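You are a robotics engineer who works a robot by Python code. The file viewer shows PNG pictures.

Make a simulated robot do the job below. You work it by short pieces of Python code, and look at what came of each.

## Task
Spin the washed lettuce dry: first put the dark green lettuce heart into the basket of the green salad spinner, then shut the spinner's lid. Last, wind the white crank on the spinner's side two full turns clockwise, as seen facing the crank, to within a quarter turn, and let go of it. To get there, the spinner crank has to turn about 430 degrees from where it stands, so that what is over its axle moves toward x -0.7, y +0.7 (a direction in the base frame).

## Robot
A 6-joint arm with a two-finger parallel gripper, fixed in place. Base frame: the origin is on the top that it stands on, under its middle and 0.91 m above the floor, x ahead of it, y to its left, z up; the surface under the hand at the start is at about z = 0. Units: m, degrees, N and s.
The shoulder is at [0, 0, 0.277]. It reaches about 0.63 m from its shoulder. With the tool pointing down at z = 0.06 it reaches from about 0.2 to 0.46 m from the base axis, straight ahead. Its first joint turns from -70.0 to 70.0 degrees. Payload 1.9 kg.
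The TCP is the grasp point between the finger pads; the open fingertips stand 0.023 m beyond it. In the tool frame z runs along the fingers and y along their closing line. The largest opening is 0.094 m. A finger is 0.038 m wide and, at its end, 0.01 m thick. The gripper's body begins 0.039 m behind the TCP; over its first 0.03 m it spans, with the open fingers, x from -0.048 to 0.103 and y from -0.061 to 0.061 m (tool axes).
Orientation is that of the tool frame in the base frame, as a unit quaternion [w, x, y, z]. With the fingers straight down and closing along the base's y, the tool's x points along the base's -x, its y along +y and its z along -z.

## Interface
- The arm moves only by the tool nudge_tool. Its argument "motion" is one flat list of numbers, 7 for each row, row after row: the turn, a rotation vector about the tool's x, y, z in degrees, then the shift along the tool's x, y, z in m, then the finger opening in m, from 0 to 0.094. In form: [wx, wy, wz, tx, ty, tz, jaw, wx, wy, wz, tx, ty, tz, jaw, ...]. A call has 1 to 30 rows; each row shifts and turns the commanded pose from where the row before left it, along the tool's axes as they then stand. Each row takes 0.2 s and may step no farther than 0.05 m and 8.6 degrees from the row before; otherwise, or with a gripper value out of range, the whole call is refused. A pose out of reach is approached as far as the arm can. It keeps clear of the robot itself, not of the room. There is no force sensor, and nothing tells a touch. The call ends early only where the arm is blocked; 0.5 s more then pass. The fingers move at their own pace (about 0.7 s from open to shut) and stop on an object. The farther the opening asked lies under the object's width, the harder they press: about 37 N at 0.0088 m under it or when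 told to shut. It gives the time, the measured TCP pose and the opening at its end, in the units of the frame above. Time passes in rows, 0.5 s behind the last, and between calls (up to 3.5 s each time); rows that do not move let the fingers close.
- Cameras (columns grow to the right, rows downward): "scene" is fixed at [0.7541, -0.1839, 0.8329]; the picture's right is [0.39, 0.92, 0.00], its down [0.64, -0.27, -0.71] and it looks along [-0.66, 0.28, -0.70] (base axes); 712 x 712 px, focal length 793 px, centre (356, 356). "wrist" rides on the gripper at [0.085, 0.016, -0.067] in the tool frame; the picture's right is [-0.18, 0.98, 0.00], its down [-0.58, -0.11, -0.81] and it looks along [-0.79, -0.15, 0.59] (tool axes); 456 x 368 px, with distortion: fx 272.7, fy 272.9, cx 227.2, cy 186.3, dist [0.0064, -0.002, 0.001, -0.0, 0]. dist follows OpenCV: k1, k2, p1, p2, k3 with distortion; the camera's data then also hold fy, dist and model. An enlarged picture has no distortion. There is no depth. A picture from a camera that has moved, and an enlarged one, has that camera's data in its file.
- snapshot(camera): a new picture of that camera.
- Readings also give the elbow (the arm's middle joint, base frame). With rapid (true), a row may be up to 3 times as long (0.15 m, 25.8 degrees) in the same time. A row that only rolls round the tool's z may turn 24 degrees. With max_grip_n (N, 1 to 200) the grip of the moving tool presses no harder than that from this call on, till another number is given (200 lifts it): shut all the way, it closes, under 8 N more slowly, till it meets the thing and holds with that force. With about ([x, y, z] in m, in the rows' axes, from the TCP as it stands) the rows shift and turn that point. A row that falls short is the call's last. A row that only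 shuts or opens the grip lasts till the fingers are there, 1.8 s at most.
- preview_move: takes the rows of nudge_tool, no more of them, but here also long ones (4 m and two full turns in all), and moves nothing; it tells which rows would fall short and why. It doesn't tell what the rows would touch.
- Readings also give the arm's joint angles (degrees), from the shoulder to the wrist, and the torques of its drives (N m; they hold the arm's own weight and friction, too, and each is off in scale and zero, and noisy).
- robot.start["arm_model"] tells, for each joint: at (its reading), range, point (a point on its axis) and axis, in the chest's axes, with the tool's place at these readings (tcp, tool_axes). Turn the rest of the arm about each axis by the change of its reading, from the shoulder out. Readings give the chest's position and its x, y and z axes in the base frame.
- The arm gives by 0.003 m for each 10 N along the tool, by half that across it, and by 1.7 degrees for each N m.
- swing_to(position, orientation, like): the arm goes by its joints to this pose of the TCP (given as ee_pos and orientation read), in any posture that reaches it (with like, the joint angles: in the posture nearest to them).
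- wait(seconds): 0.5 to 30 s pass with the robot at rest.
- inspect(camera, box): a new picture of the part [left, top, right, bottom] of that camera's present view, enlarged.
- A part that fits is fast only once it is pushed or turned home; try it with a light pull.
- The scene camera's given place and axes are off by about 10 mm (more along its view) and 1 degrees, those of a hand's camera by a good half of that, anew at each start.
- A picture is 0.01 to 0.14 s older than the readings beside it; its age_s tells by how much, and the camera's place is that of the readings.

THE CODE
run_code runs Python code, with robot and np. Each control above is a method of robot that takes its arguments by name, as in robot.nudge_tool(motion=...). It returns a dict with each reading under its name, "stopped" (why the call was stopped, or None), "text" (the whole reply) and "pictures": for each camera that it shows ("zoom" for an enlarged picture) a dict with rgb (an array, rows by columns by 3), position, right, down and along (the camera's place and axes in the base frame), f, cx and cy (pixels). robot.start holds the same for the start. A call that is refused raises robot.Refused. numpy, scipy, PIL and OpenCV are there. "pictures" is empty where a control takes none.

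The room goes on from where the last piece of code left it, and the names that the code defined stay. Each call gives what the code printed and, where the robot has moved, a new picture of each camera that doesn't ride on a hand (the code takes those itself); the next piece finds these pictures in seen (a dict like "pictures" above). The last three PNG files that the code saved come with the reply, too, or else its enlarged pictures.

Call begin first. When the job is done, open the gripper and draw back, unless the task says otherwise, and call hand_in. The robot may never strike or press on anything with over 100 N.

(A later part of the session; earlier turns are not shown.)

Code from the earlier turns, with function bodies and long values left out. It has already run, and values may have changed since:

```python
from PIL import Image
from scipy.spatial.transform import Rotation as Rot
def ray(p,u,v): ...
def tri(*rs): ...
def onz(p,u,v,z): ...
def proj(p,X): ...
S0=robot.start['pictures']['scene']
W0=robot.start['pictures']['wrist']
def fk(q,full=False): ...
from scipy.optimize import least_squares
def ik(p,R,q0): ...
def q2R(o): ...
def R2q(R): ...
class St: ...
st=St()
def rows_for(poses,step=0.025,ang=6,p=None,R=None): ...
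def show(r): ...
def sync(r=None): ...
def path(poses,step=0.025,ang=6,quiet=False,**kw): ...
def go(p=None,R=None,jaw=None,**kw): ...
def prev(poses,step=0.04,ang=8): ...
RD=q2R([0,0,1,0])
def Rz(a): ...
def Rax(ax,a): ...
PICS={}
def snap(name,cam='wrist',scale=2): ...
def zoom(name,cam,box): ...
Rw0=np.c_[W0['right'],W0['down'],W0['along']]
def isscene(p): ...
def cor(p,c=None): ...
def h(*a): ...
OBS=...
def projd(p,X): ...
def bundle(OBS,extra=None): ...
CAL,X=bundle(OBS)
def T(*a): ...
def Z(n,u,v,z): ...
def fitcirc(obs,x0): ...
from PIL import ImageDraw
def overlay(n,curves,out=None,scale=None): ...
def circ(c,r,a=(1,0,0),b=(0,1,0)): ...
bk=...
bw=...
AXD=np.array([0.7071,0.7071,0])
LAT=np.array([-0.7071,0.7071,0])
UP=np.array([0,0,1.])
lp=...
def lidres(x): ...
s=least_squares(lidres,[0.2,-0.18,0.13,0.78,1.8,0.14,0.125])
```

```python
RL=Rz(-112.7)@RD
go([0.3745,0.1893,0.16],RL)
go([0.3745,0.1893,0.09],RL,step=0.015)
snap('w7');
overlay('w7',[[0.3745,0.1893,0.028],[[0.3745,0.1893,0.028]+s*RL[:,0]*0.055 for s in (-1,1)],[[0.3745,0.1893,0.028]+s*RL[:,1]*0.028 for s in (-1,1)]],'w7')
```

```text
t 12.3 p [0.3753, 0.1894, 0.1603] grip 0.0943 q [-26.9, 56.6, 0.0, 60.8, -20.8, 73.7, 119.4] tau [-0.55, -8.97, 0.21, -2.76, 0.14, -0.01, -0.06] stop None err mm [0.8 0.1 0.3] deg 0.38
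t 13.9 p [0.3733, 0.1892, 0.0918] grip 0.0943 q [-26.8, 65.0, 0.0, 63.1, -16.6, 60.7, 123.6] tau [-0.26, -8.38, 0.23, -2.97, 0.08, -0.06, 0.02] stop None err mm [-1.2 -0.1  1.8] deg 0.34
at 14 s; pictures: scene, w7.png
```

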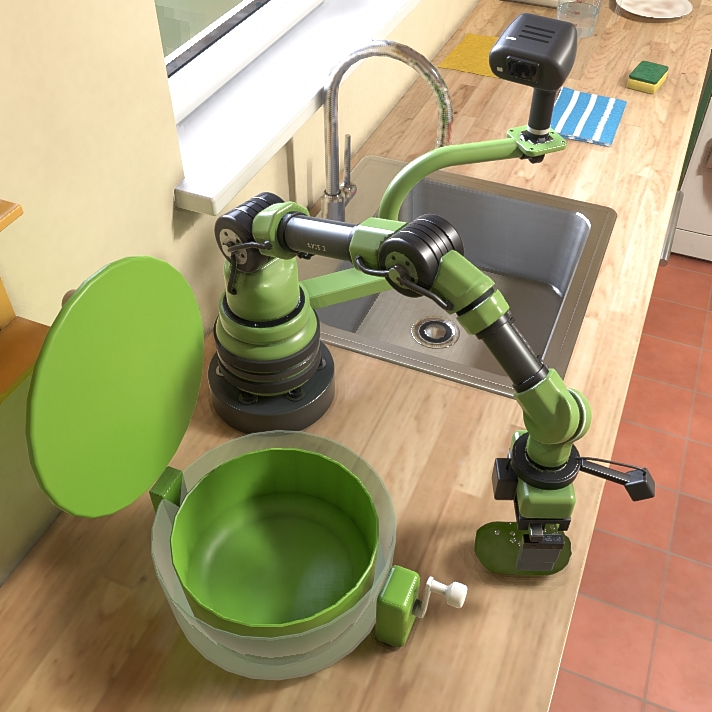

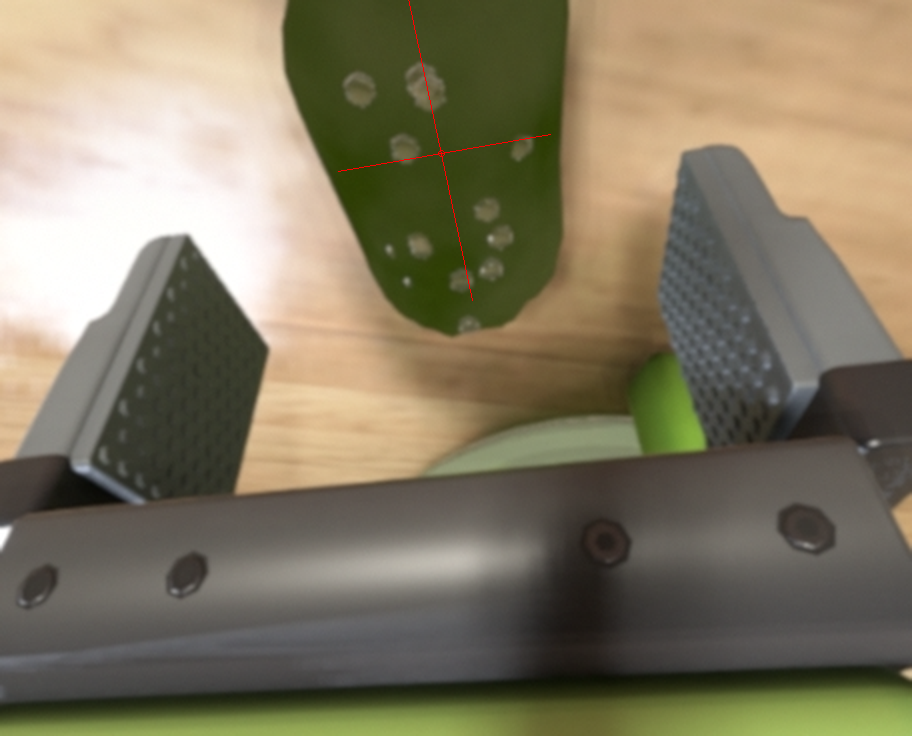

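```python
go([0.3745,0.1893,0.031],RL,step=0.012)
r=go(jaw=0.0,max_grip_n=15)
r=robot.wait(seconds=0.7);show(r)
snap('w8');zoom('s8','scene',[440,440,640,640])
```

```text
t 15.6 p [0.3717, 0.1884, 0.0323] grip 0.0943 q [-26.9, 74.3, 0.0, 59.8, -14.4, 53.5, 126.0] tau [-0.77, -9.51, 0.26, -2.34, 0.13, -0.06, 0.03] stop None err mm [-2.8 -0.9  1.3] deg 0.34
t 18.0 p [0.3715, 0.1886, 0.0322] grip 0.0595 q [-27.0, 74.3, 0.0, 59.9, -14.3, 53.4, 125.5] tau [-0.26, -8.86, 0.27, -2.54, 0.02, 0.03, -0.01] stop None err mm [-3.  -0.7  1.2] deg 0.29
t 18.7 p [0.3715, 0.1886, 0.0322] grip 0.0595 q [-27.0, 74.3, 0.0, 59.9, -14.3, 53.4, 125.5] tau [-0.22, -9.0, 0.16, -2.5, 0.03, -0.02, -0.01] stop None err mm [-3.  -0.7  1.2] deg 0.29
s8 (712, 712, 3)
at 19 s; pictures: scene, w8.png, s8.png
```

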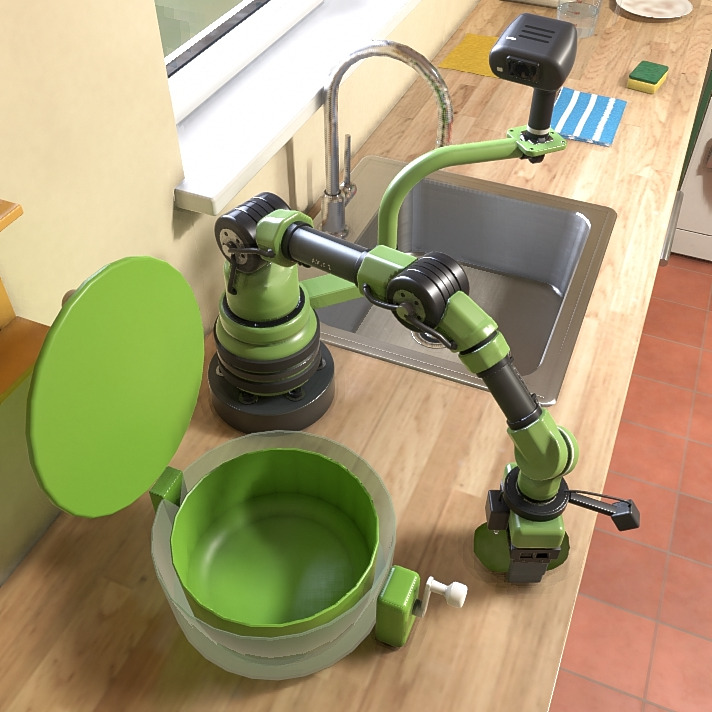

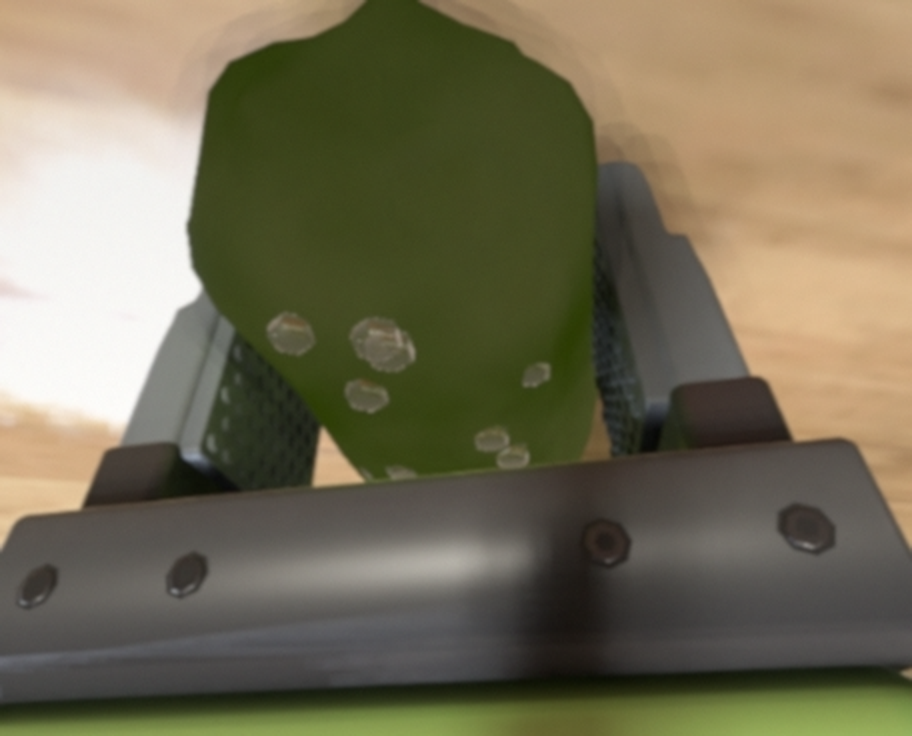

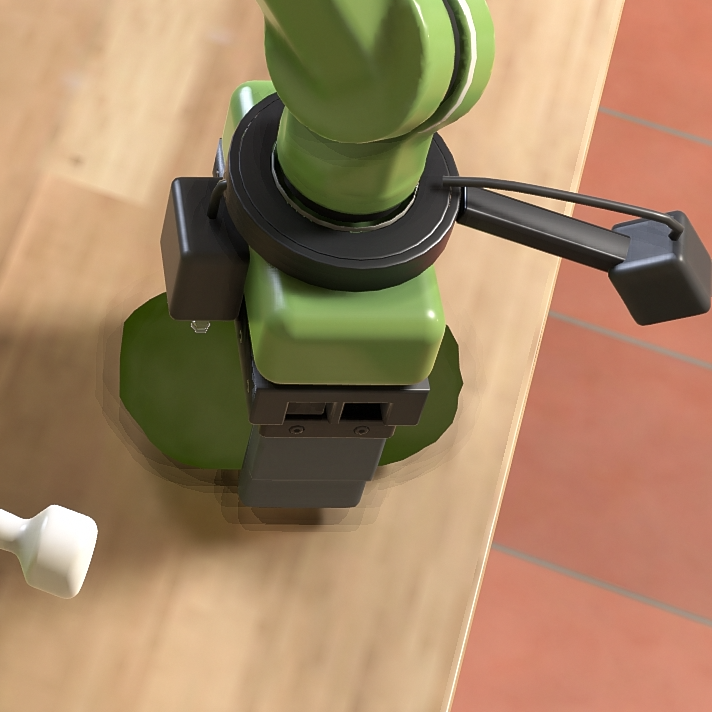

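```python
go([0.3745,0.1893,0.10],step=0.012)
go([0.36,0.17,0.21],step=0.02)
go([0.290,-0.099,0.21],step=0.02)
snap('w9');
```

```text
t 20.4 p [0.3738, 0.1903, 0.1009] grip 0.0595 q [-26.9, 64.1, 0.0, 62.5, -17.1, 62.5, 122.7] tau [-0.38, -9.67, 0.24, -3.23, -0.03, 0.11, -0.06] stop None err mm [-0.7  1.   0.9] deg 0.16
t 22.2 p [0.3595, 0.1687, 0.2107] grip 0.0595 q [-25.3, 46.1, 0.0, 68.2, -22.1, 77.5, 116.0] tau [-0.38, -8.98, 0.27, -3.2, -0.03, 0.1, -0.07] stop None err mm [-0.5 -1.3  0.7] deg 0.16
t 25.5 p [0.2911, -0.1001, 0.2111] grip 0.0595 q [18.9, 27.4, 0.0, 104.4, -15.0, 56.0, 78.8] tau [-0.02, -6.34, 0.23, -2.88, -0.04, 0.02, 0.02] stop None err mm [ 1.1 -1.1  1.1] deg 0.29
at 25 s; pictures: scene, w9.png
```

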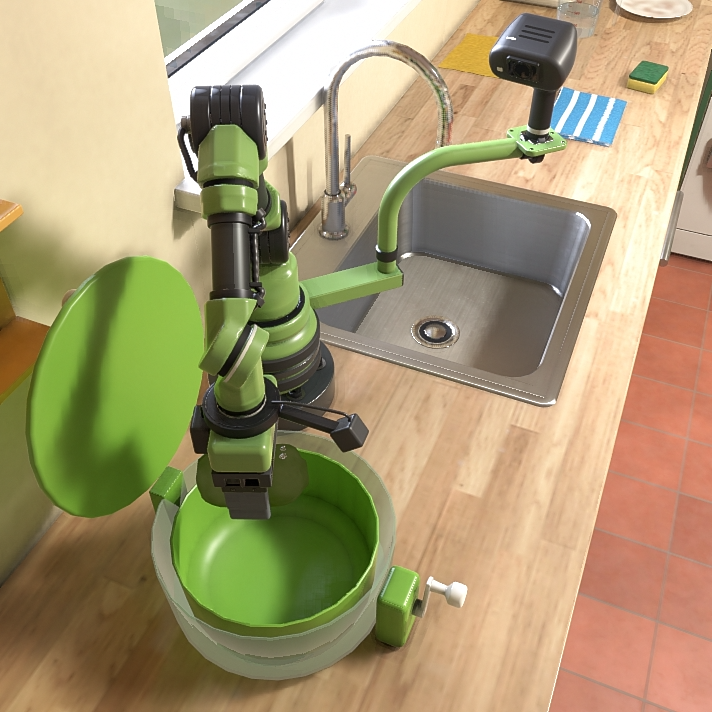

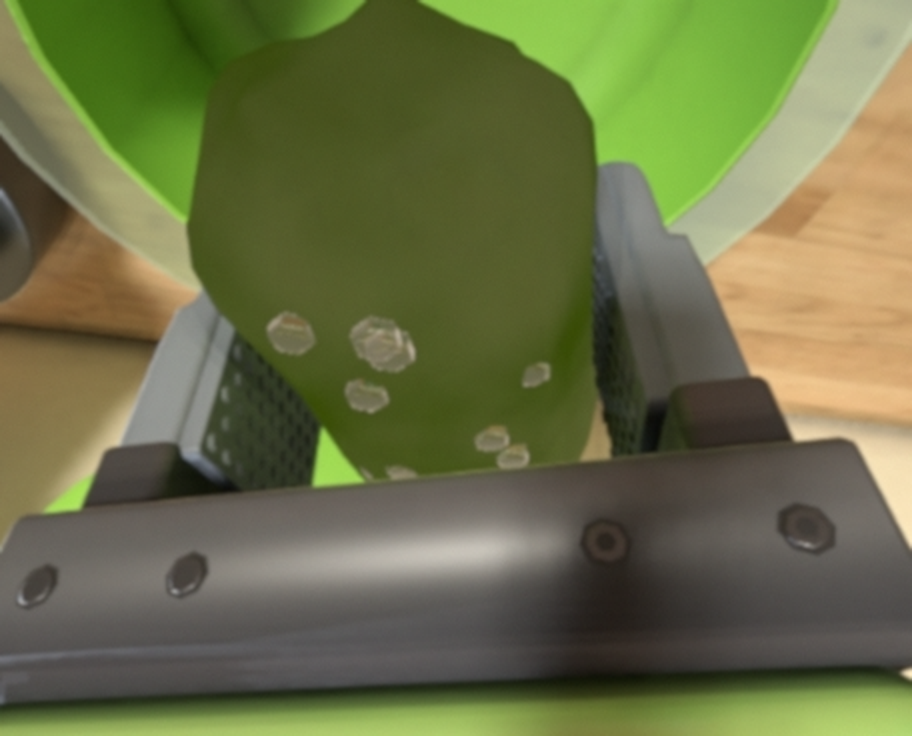

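```python
go([0.290,-0.099,0.12],step=0.015)
go([0.290,-0.099,0.075],step=0.01)
snap('w10');zoom('s10','scene',[130,380,410,660])
```

```text
t 27.1 p [0.2887, -0.0983, 0.1198] grip 0.0595 q [19.0, 41.4, 0.0, 110.7, -8.4, 32.1, 85.6] tau [-0.16, -6.51, 0.21, -1.71, 0.15, -0.05, 0.02] stop None err mm [-1.3  0.7 -0.2] deg 0.29
t 28.6 p [0.2886, -0.1003, 0.0733] grip 0.0595 q [19.0, 50.3, 0.0, 109.7, -6.1, 23.0, 88.1] tau [-0.27, -6.8, 0.24, -1.73, 0.1, -0.05, 0.03] stop None err mm [-1.4 -1.3 -1.7] deg 0.16
s10 (712, 712, 3)
at 29 s; pictures: scene, w10.png, s10.png
```

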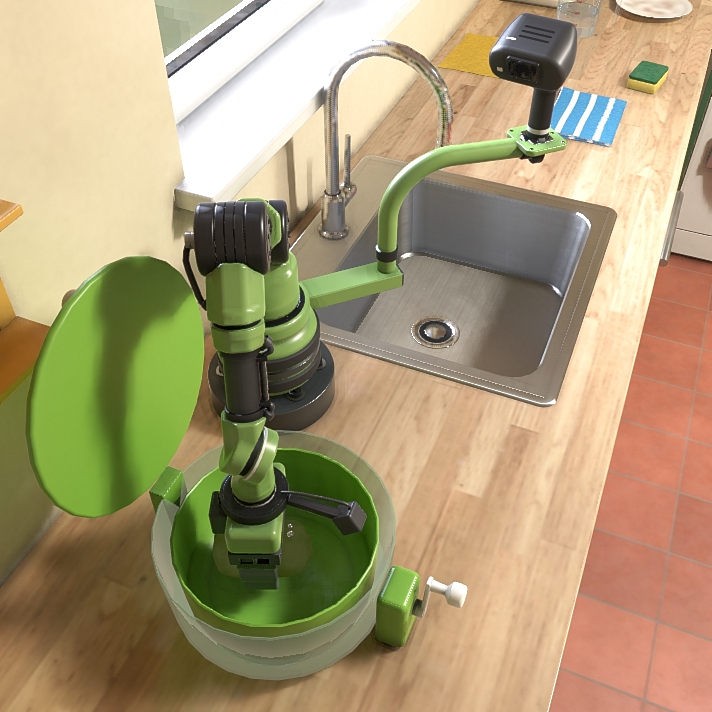

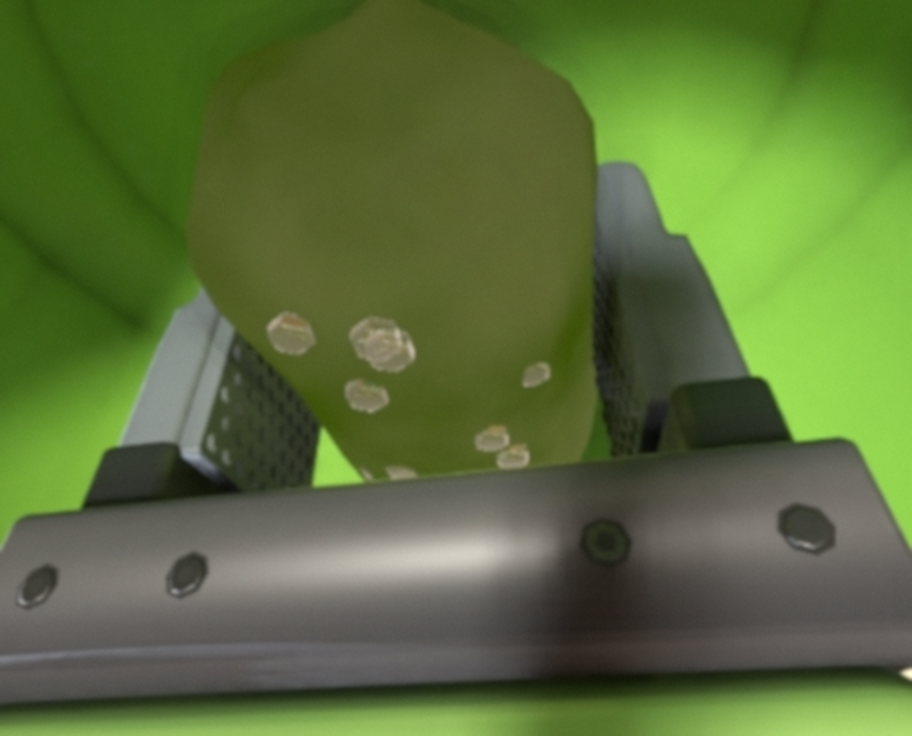

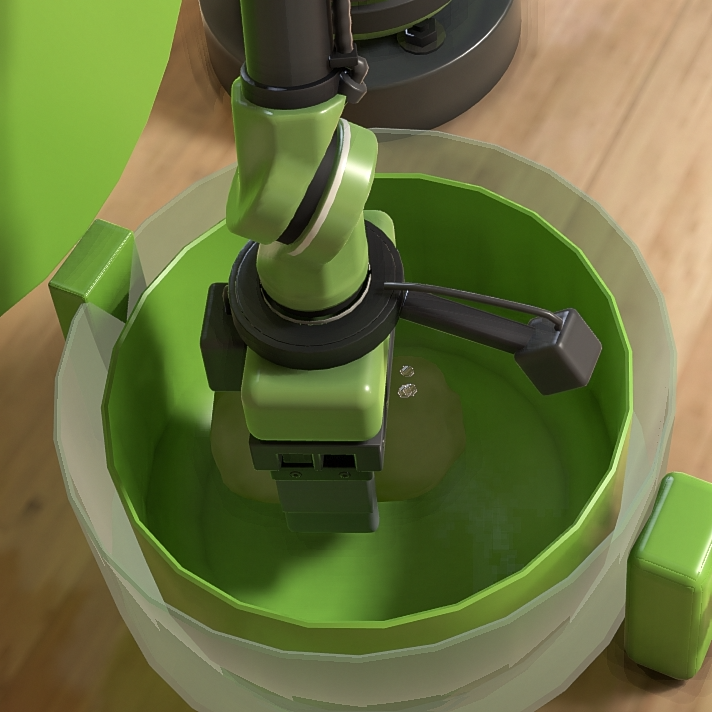

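```python
fl=fitcirc({'s_sp':[(200,420),(390,269),(568,410),(250,325),(520,320)],'w10':[h(30,20),h(90,135),h(185,235),h(815,20),h(775,125),h(710,205)]},[.3,-.08,.02,.08])
for z in [0.064,0.058,0.053]:
    go([0.291,-0.098,z],step=0.005)
snap('w11')
```

```text
[ 0.2966 -0.0813  0.0137  0.0831] [-0.6  0.3  0.7  0.7 -1.  -0.1  0.3 -0.4 -0.8  1.  -0.2]
t 29.6 p [0.291, -0.0984, 0.0642] grip 0.0595 q [18.6, 52.4, 0.0, 108.9, -5.8, 21.5, 88.8] tau [-0.54, -6.8, 0.15, -1.65, 0.13, -0.06, 0.02] stop None err mm [ 0.  -0.4  0.2] deg 0.29
t 30.4 p [0.291, -0.0972, 0.057] grip 0.0595 q [18.4, 53.7, 0.0, 108.4, -5.5, 20.5, 89.3] tau [-0.16, -6.9, 0.2, -1.41, 0.13, -0.05, -0.02] stop None err mm [ 0.   0.8 -1. ] deg 0.29
t 31.1 p [0.2902, -0.0973, 0.0529] grip 0.0595 q [18.5, 54.6, 0.0, 108.5, -5.2, 19.3, 89.5] tau [-0.18, -6.9, 0.25, -1.45, 0.13, -0.06, 0.01] stop None err mm [-0.8  0.7 -0.1] deg 0.29
at 31 s; pictures: scene, w11.png
```

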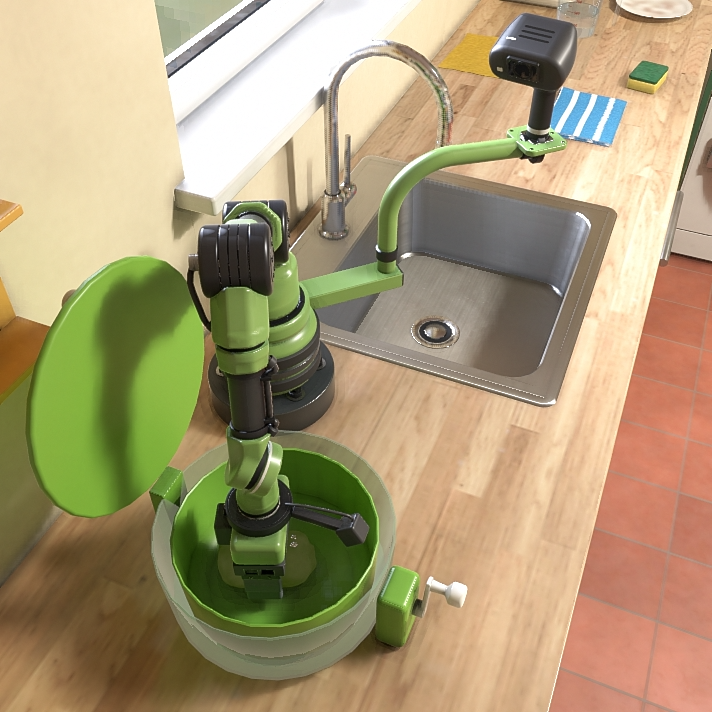

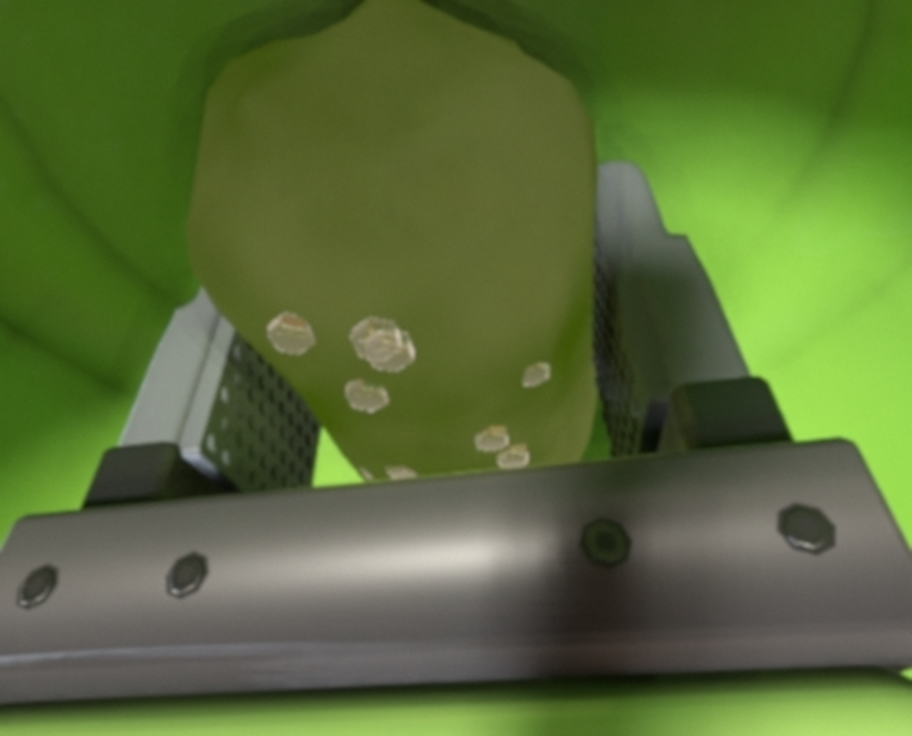

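```python
go([0.291,-0.098,0.0465],step=0.004)
go(jaw=0.085)
go([0.291,-0.098,0.12],step=0.015)
go([0.291,-0.098,0.22],step=0.025)
snap('w12');zoom('s12','scene',[130,400,410,680])
```

```text
t 31.8 p [0.2903, -0.0969, 0.047] grip 0.0595 q [18.5, 55.9, 0.0, 108.1, -5.0, 18.5, 89.8] tau [-0.21, -7.42, 0.15, -1.29, 0.14, -0.04, -0.02] stop None err mm [-0.7  1.1  0.5] deg 0.16
t 32.3 p [0.2889, -0.0983, 0.0458] grip 0.0856 q [18.5, 56.1, 0.0, 108.0, -4.9, 18.3, 89.8] tau [-0.27, -6.63, 0.27, -1.25, 0.06, -0.01, -0.01] stop None err mm [-2.1 -0.3 -0.7] deg 0.16
t 33.9 p [0.2903, -0.0977, 0.1189] grip 0.0856 q [18.6, 41.7, 0.0, 110.1, -8.5, 32.6, 85.8] tau [-0.34, -7.13, 0.23, -2.15, -0.04, 0.09, -0.06] stop None err mm [-0.7  0.3 -1.1] deg 0.16
t 35.3 p [0.2913, -0.0947, 0.2207] grip 0.0856 q [18.3, 25.9, 0.0, 103.8, -15.8, 58.7, 78.6] tau [-0.56, -6.32, 0.21, -2.8, -0.04, 0.12, -0.05] stop None err mm [0.3 3.3 0.7] deg 0.29
s12 (712, 712, 3)
at 35 s; pictures: scene, w12.png, s12.png
```

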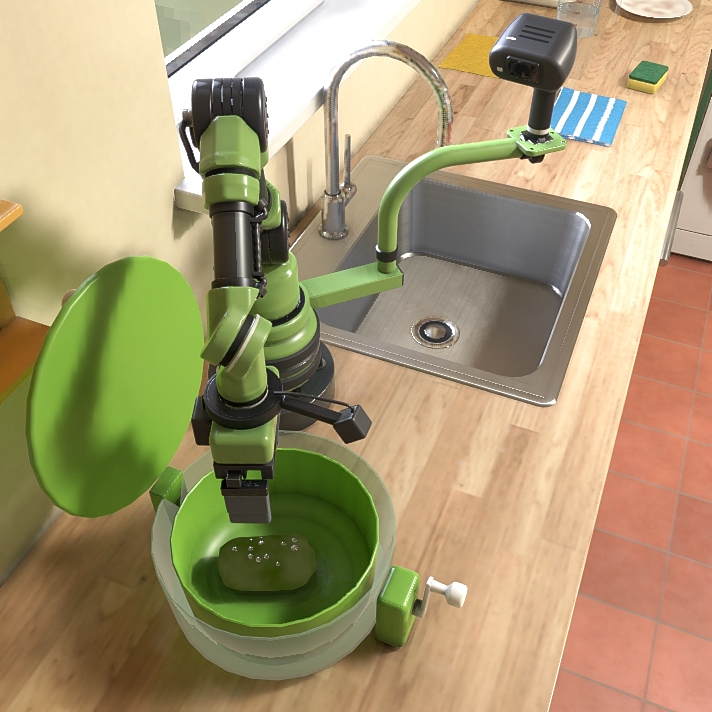

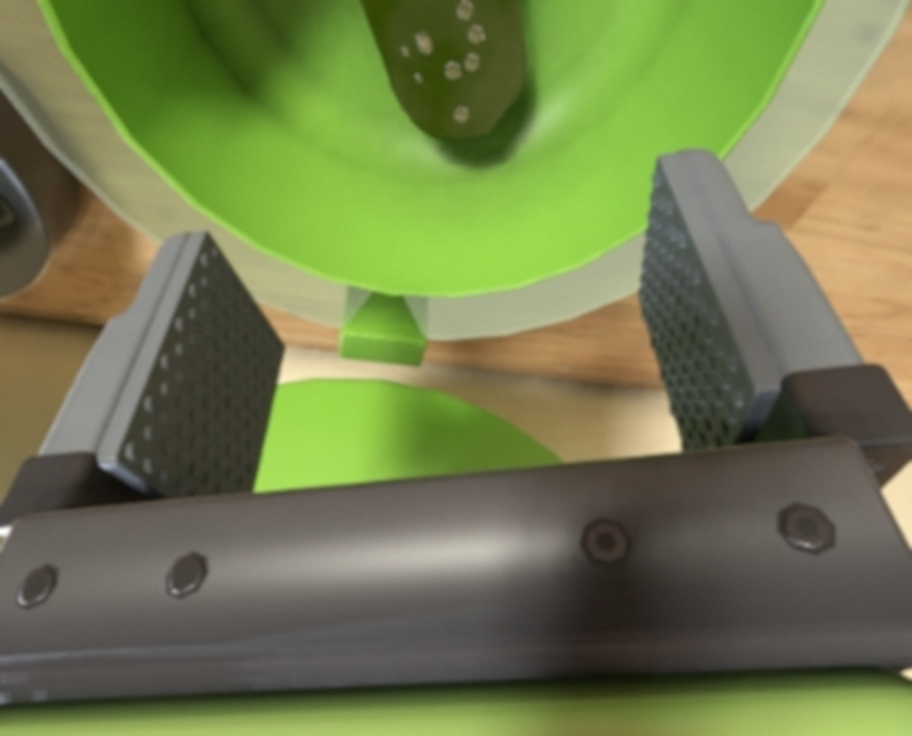

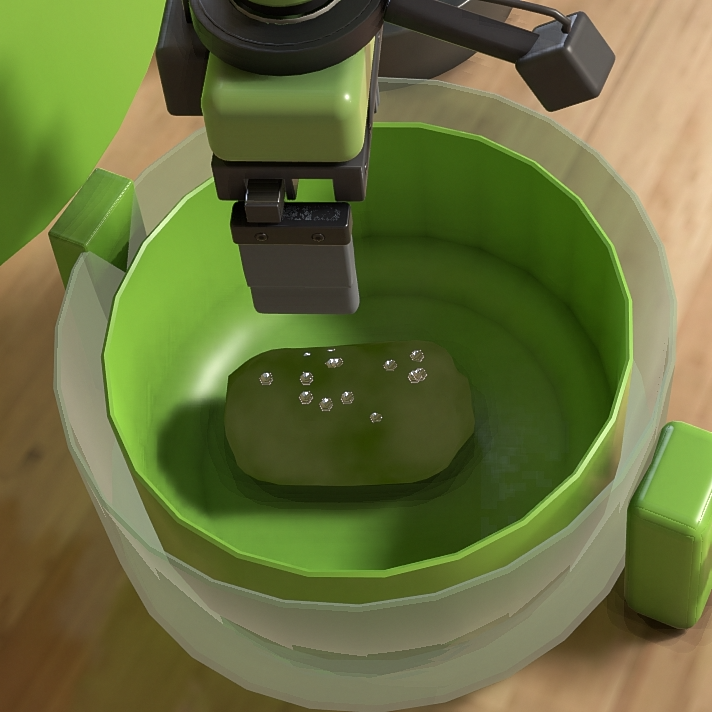

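```python
for uv in [(0,585),(55,515),(205,335)]:
    P=Z('S0',*uv,0);print(P,P@AXD,P@LAT)
q=st.last['joint angles']
for p,y in [([0.30,-0.10,0.44],-125),([0.30,-0.25,0.42],-190)]:
    q,e=ik(np.array(p),Rz(y)@RD,q);print(q,e)
go([0.31,-0.085,0.30],Rz(-120)@RD,jaw=0.094); snap('w13')
go([0.29,-0.10,0.44],Rz(-125)@RD); snap('w14');
```

```text
[ 0.175  -0.3816 -0.    ] -0.14606131607813164 -0.39354369995746696
[ 0.1012 -0.3103 -0.    ] -0.14784719449938596 -0.2909293255741814
[-0.146  -0.0546  0.    ] -0.1418541640109825 0.0646574786719155
[ 18.425   29.6356   0.      31.9028 -74.3099 164.      32.2737] 0.007901499161730292
[ 39.7956  44.1828   0.      12.3405 -61.7796 149.9413  88.4356] 0.2117809680168953
t 36.6 p [0.3068, -0.0843, 0.2993] grip 0.094 q [15.4, 21.9, 0.0, 86.4, -24.9, 85.1, 80.1] tau [-0.36, -6.18, 0.2, -3.33, -0.02, 0.12, 0.02] stop None err mm [-3.2  0.7 -0.7] deg 0.25
t 38.6 p [0.2887, -0.0995, 0.4392] grip 0.094 q [18.9, 25.2, 0.0, 40.1, -64.0, 152.4, 42.1] tau [-0.5, -6.35, 0.28, -2.28, 0.15, -0.03, 0.02] stop None err mm [-1.3  0.5 -0.8] deg 0.12
at 39 s; pictures: scene, w13.png, w14.png
```

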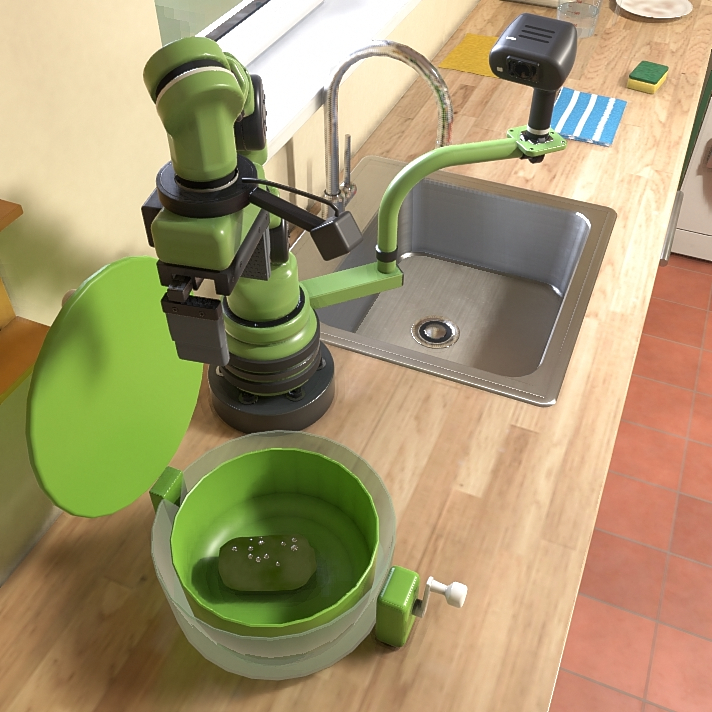

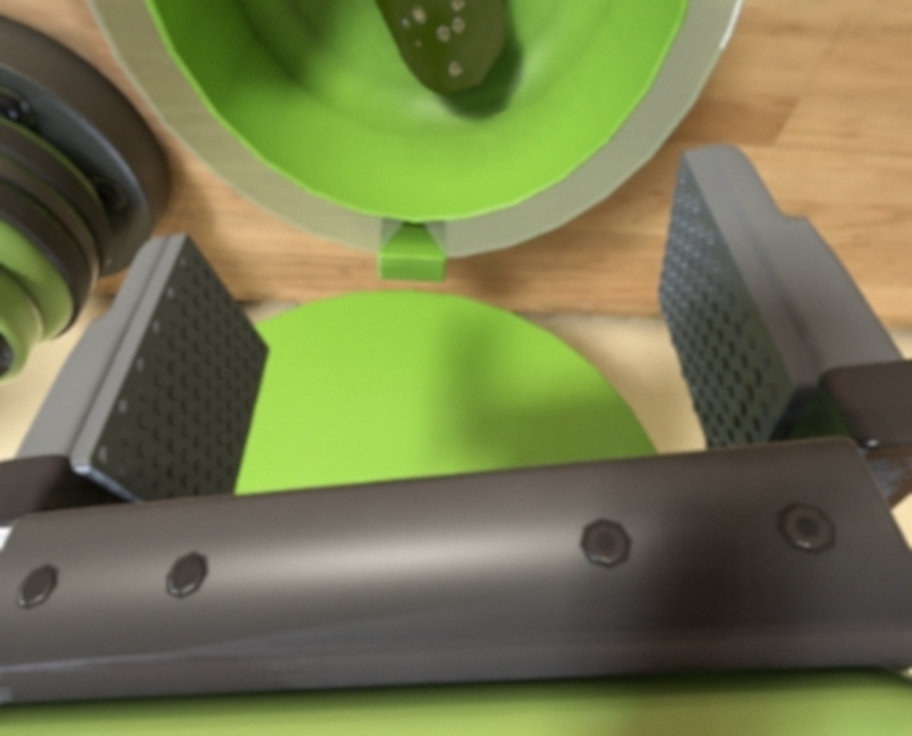

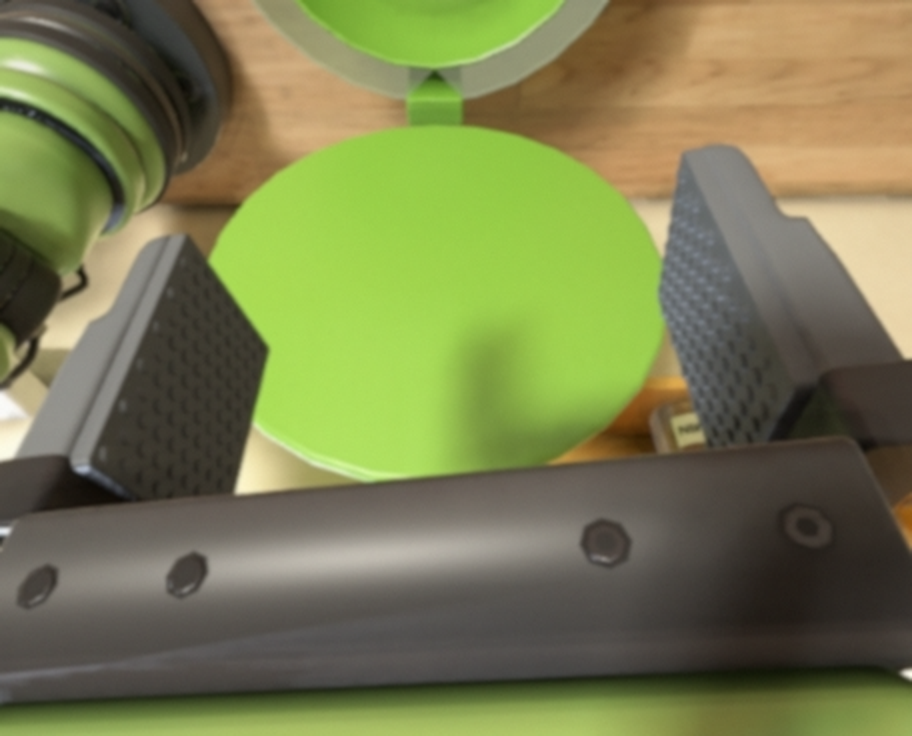

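```python
lp['w14']=[h(440,125),h(320,152),h(215,250),h(560,152),h(640,220),h(665,300),h(620,415),h(550,463),h(260,430),h(350,470)]
lp['w13']=[h(400,291),h(290,310),h(520,315),h(630,410)]
lp['w12']=[h(350,378),h(450,396),h(550,452)]
def lidres(x):
    cx,cy,cz,yaw,op,r=x
    d=np.array([np.cos(yaw),np.sin(yaw),0]);a=np.cross(UP,d);e=d*np.cos(op)+UP*np.sin(op);n=np.cross(e,a)
    c=np.array([cx,cy,cz]);res=[]
    for nm,l in lp.items():
        for uv in l:
            o,dd=ray(cor(PICS[nm]),*uv);P=o+dd*((c-o)@n)/(dd@n);res.append(np.linalg.norm(P-c)-r)
    return res
s=least_squares(lidres,[0.19,-0.19,0.27,0.78,1.7,0.125],loss='soft_l1',f_scale=0.002);print(s.x,np.degrees(s.x[3:5]),np.round(s.fun*1000,1))
LID=s.x
print('lid c s,l',LID[:3]@AXD,LID[:3]@LAT)
bw=fitcirc({'s_sp':[(55,340),(375,52),(677,300),(360,583),(133,160),(580,115),(160,527),(565,505)],
 'w13':[h(90,0),h(160,130),h(290,228),h(520,243),h(660,150),h(735,20)],'w14':[h(258,0),h(330,72),h(530,70),h(605,0)],
 'w12':[h(0,80),h(130,220),h(520,327),h(800,165)]},[0.3,-0.07,0.12,0.12])
print('bowl s,l',bw[:3]@AXD,bw[:3]@LAT)
for nm,a in [('hingeblock back R',[('s_sp',50,208),('w13',*h(444,280)),('w12',*h(420,364))]),('back L',[('s_sp',100,143),('w13',*h(382,279)),('w12',*h(342,357))]),
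   ('front R',[('s_sp',83,222),('w13',*h(446,257)),('w12',*h(426,338))]),('front L',[('s_sp',134,155),('w13',*h(380,255)),('w12',*h(341,333))])]:
    P,e=T(*a);print(nm,P,P@AXD,P@LAT,e)
def onplane(n,u,v,nrm,d):
    o,dd=ray(cor(PICS[n]),u,v);return o+dd*(d-o@nrm)/(dd@nrm)
def SL(P): return np.array([P@AXD,P@LAT,P[2]])
def W(s,l,z): return AXD*s+LAT*l+UP*z
print('rack wall corner',SL(onplane('S0',16,317,AXD,-0.146)),SL(onplane('S0',22,207,AXD,-0.146)))
for s_ in [-0.146,-0.1,-0.07]: print(SL(onplane('w14',*h(660,378),AXD,s_)),SL(onplane('w14',*h(655,420),AXD,s_)),SL(onplane('S0',50,327,AXD,s_)),SL(onplane('S0',22,207,AXD,s_)))
for s_ in [-0.02,-0.04,-0.06]: print('knob',SL(onplane('s_lid',170,145,AXD,s_)))
```

```text
[ 0.1972 -0.1852  0.276   0.7648  1.6577  0.1283] [43.8177 94.9817] [-1.1  0.1  2.3 10.7  9.   2.5 -0.4 -1.3 -1.4  0.9  1.5 -0.9 -3.2  0.3
 -0.9  1.3 -1.7 -6.6 -4.6  0.7  0.  -1.2  0.8  1.4  1.3 -0.9 -0.5 -0.9
  1.9 -1.5  0.9  0.6 -0.5]
lid c s,l 0.008452465192039954 -0.2703702340759995
[ 0.297  -0.0814  0.1259  0.1266] [-1.2 -1.7  1.2  0.9 -3.4 -1.3 -0.5  0.1 -1.4  4.6  3.7  2.   1.8 -1.4
 -3.2  1.7  0.4  0.5 -0.4  0.3 -2.  -0.7]
bowl s,l 0.15249231835017546 -0.2675489775337684
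hingeblock back R [ 0.2129 -0.193   0.1316] 0.014080011745759647 -0.2869782967604145 [0.0006, 0.0008, 0.0007]
back L [ 0.1894 -0.1659  0.1353] 0.016653993882977634 -0.2512465832737878 [0.0011, 0.0014, 0.001]
front R [ 0.2238 -0.1818  0.1292] 0.02974254746943671 -0.2867988444517974 [0.0003, 0.001, 0.0008]
front L [ 0.2001 -0.1537  0.1341] 0.03275070799692339 -0.250165182354458 [0.0013, 0.0011, 0.0013]
rack wall corner [-0.146  -0.2379  0.2859] [-0.146  -0.1839  0.3865]
[-0.146  -0.4524  0.2447] [-0.146  -0.4386  0.2851] [-0.146  -0.2017  0.2412] [-0.146  -0.1839  0.3865]
[-0.1   -0.43   0.278] [-0.1    -0.4179  0.3132] [-0.1    -0.2403  0.2904] [-0.1    -0.224   0.4236]
[-0.07   -0.4154  0.2997] [-0.07   -0.4045  0.3316] [-0.07   -0.2655  0.3224] [-0.07   -0.2502  0.4477]
knob [-0.02   -0.2762  0.3799]
knob [-0.04   -0.2579  0.3587]
knob [-0.06   -0.2397  0.3375]
at 39 s; pictures: none, as the robot has not moved
```

```python
q=st.last['joint angles']
for p,y in [(W(0.08,-0.25,0.445),-85),(W(0.02,-0.26,0.45),-55)]:
    q,e=ik(np.array(p),Rz(y)@RD,q);print(q,e)
go(W(0.08,-0.25,0.445),Rz(-85)@RD); snap('w15')
go(W(0.02,-0.26,0.45),Rz(-55)@RD); snap('w16');
```

```text
[ 27.2457  12.3476   0.      58.7541 -53.9314 139.9587   3.8323] 7.636870347738294e-12
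[ 40.5884  12.5691   0.      56.8631 -56.4829 143.3365 -42.062 ] 8.440786657575528e-11
t 40.6 p [0.231, -0.1194, 0.4433] grip 0.094 q [27.4, 11.8, 0.0, 60.1, -52.3, 138.1, 5.2] tau [-0.14, -4.96, 0.22, -2.53, 0.02, 0.08, -0.07] stop None err mm [-2.3  0.8 -1.7] deg 0.33
t 42.1 p [0.1947, -0.1683, 0.4481] grip 0.094 q [41.2, 11.7, 0.0, 58.5, -54.7, 141.5, -41.2] tau [-0.14, -4.67, 0.18, -2.72, -0.03, 0.1, -0.06] stop None err mm [-3.3  1.4 -1.9] deg 0.41
at 42 s; pictures: scene, w15.png, w16.png
```

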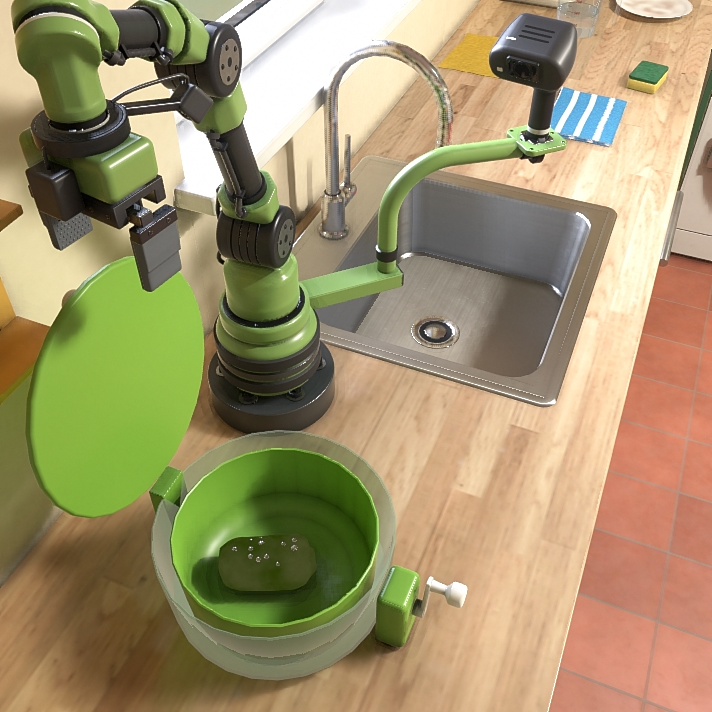

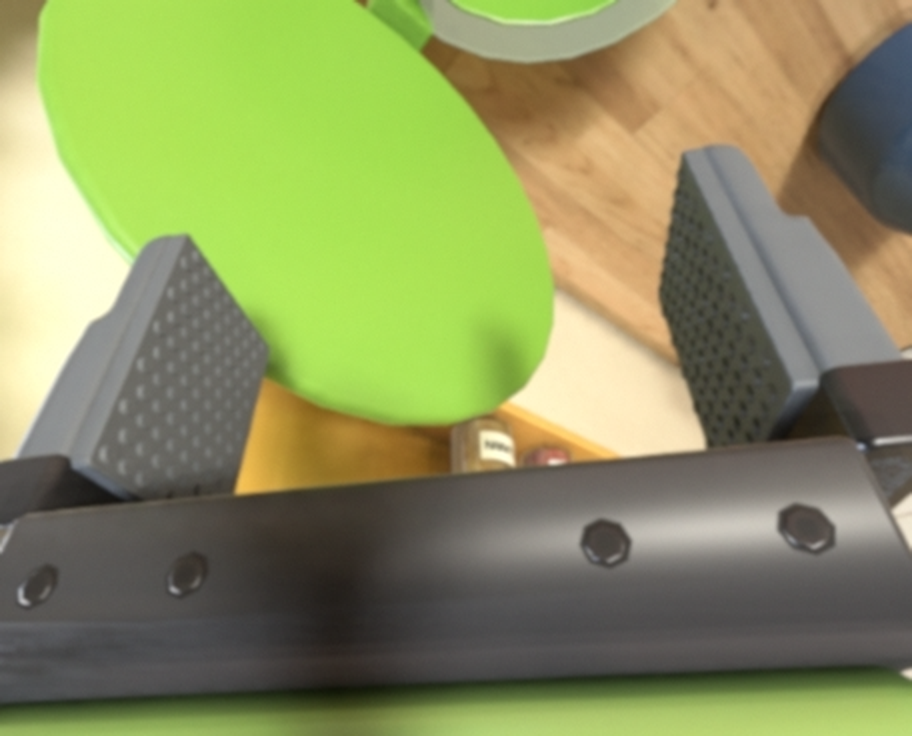

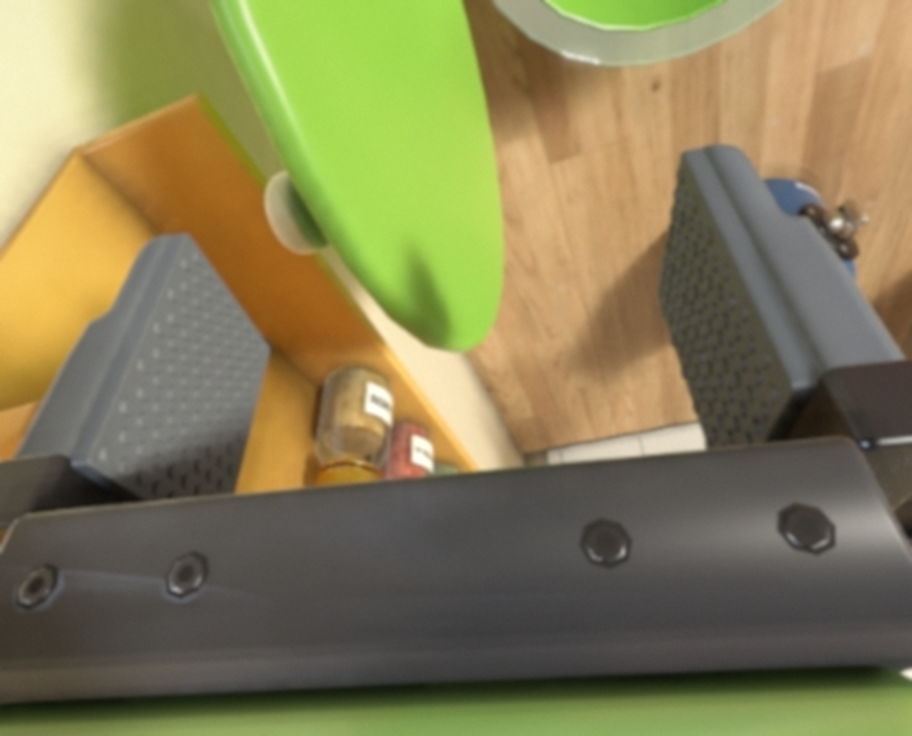

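```python
zoom('w16k','wrist',[100,60,220,156])
P,e=T(('w16',*h(78,150)),('S0',16,317));print(SL(P),e)
print(SL(onplane('w16',*h(196,95),LAT,P@LAT)),SL(Z('w16',*h(196,95),P[2])))
go(W(0.005,-0.255,0.45),Rz(-25)@RD); snap('w17');
u=proj(PICS['w17'],W(-0.025,-0.269,0.37));print(u)
zoom('w17k','wrist',[u[0]-60,u[1]-48,u[0]+60,u[1]+48])
```

```text
w16k (373, 456, 3)
[-0.1349 -0.2491  0.3024] [0.004, 0.004]
[-0.0791 -0.2491  0.3014] [-0.0785 -0.2488  0.3024]
t 43.7 p [0.1835, -0.177, 0.4501] grip 0.094 q [44.1, 11.0, 0.0, 59.0, -55.1, 141.8, -74.5] tau [-0.3, -4.0, 0.23, -2.88, -0.06, 0.14, -0.06] stop None err mm [-0.3 -0.2  0.1] deg 0.31
[173.2901  84.6045]
w17k (373, 456, 3)
at 44 s; pictures: scene, w16k.png, w17.png, w17k.png
```

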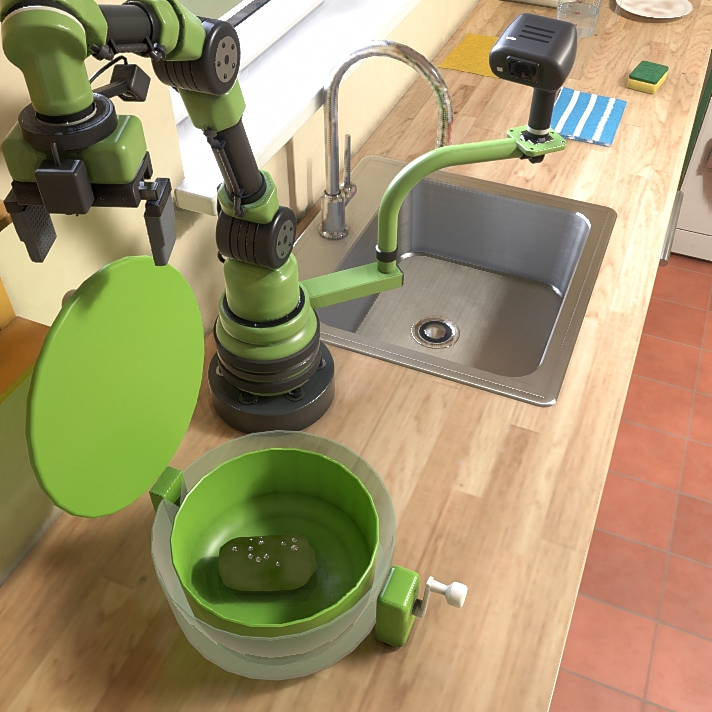

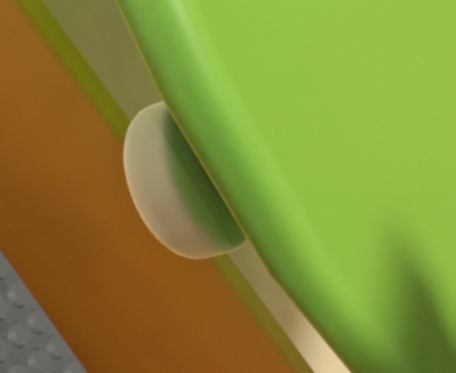

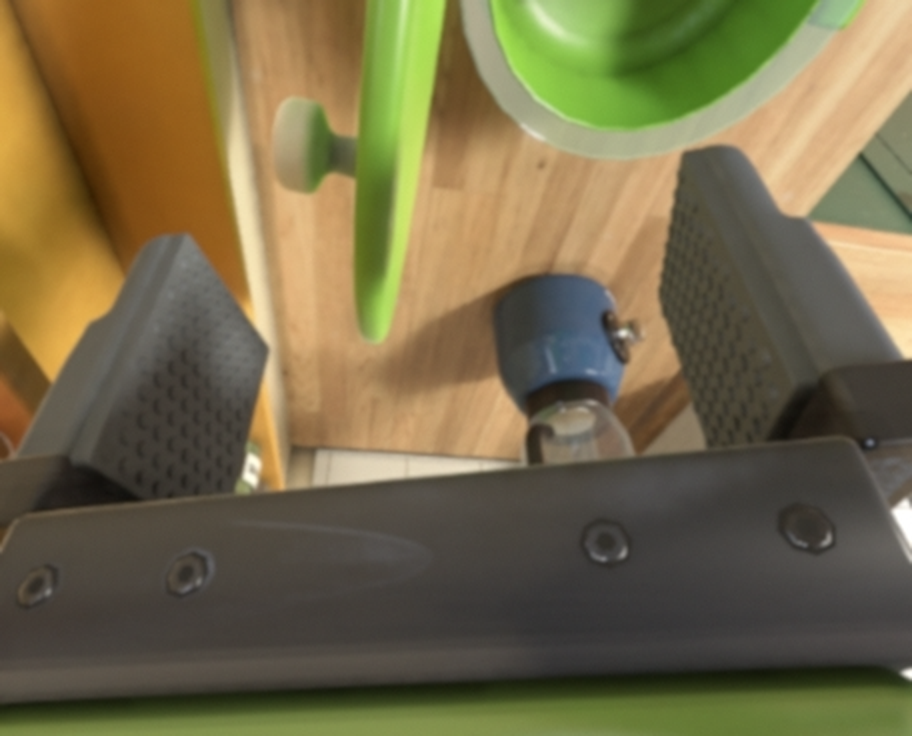

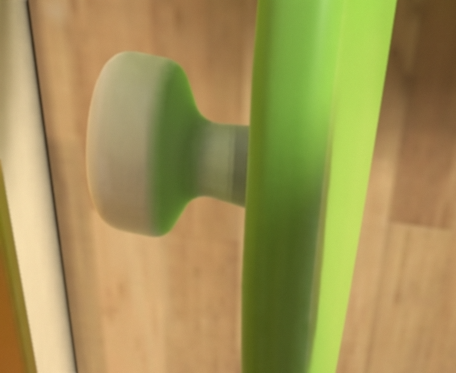

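```python
P,e=T(('w17k',133,143),('w16k',180,180),('s_lid',176,150));print(SL(P),e)
for nm,uv in dict(headc=(133,143),headtop=(88,140),headbot=(180,146),e1=(135,52),e2=(150,236),stem=(247,165)).items():
    print(nm,SL(onplane('w17k',*uv,LAT,-0.269)))
for uv in [(255,40),(335,40),(247,165),(328,165)]: print(SL(Z('w17k',*uv,0.40)))
yaw,op=LID[3],LID[4]
d=np.array([np.cos(yaw),np.sin(yaw),0]);a=np.cross(UP,d);e=d*np.cos(op)+UP*np.sin(op)
for n in ['w17','w16']: overlay(n,[circ(LID[:3],LID[5],e,a),P,[W(-0.079,-0.249,0.302),W(-0.079,-0.6,0.302)],[W(-0.079,-0.249,0.44),W(-0.079,-0.6,0.44)]])
print(SL(onplane('S0',22,207,LAT,-0.249)),SL(onplane('S0',22,207,AXD,-0.079)),SL(onplane('S0',16,317,AXD,-0.135)))
```

```text
[-0.0328 -0.2675  0.3687] [0.0019, 0.0031, 0.0048]
headc [-0.035  -0.269   0.3672]
headtop [-0.0416 -0.269   0.3682]
headbot [-0.028  -0.269   0.3661]
e1 [-0.0387 -0.269   0.3405]
e2 [-0.0293 -0.269   0.3895]
stem [-0.0174 -0.269   0.3685]
[-0.015  -0.2331  0.4   ]
[-0.0062 -0.2316  0.4   ]
[-0.0153 -0.2487  0.4   ]
[-0.0055 -0.247   0.4   ]
[-0.0714 -0.249   0.4466] [-0.079  -0.2423  0.4405] [-0.135  -0.2464  0.2967]
at 44 s; pictures: w17_o.png, w16_o.png
```

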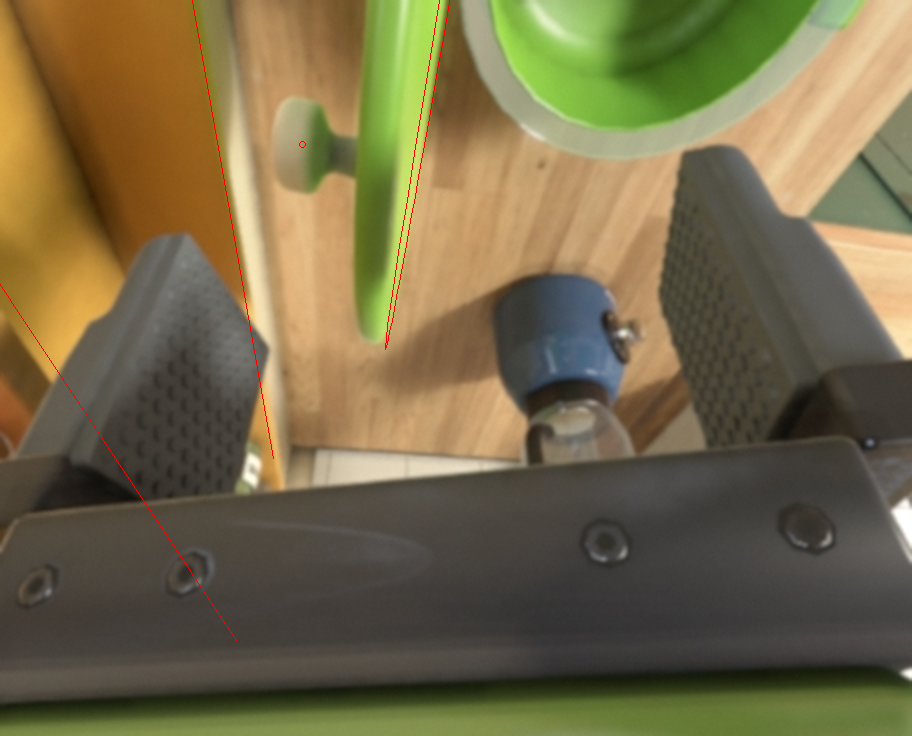

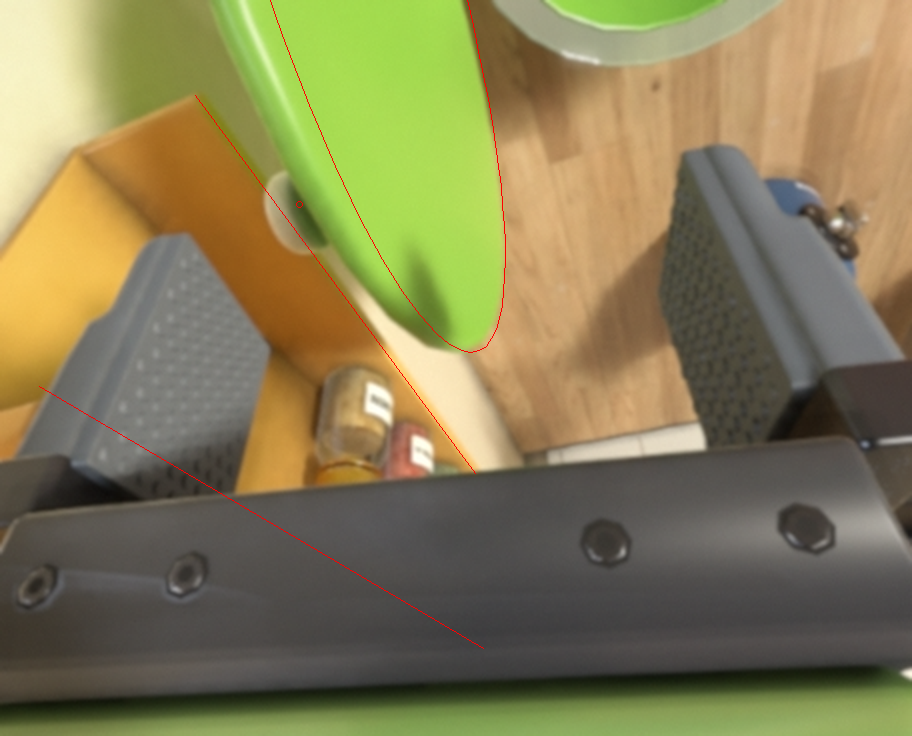

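```python
RS=Rz(-45)@RD
go(W(-0.003,-0.225,0.45),RS,jaw=0.04)
go(W(-0.005,-0.225,0.425),step=0.01)
snap('w18');zoom('s18','scene',[0,130,240,370])
```

```text
t 45.0 p [0.1562, -0.1623, 0.449] grip 0.0696 q [46.2, 3.2, 0.0, 69.4, -51.5, 136.8, -52.9] tau [0.08, -3.96, 0.2, -2.49, 0.13, -0.01, -0.02] stop None err mm [-0.8 -1.1 -1. ] deg 0.18
t 46.3 p [0.1551, -0.1643, 0.4236] grip 0.0421 q [46.6, 1.3, 0.0, 78.9, -43.2, 124.0, -44.8] tau [-0.49, -3.74, 0.23, -3.22, -0.03, 0.16, -0.04] stop None err mm [-0.5 -1.7 -1.4] deg 0.14
s18 (712, 712, 3)
at 46 s; pictures: scene, w18.png, s18.png
```

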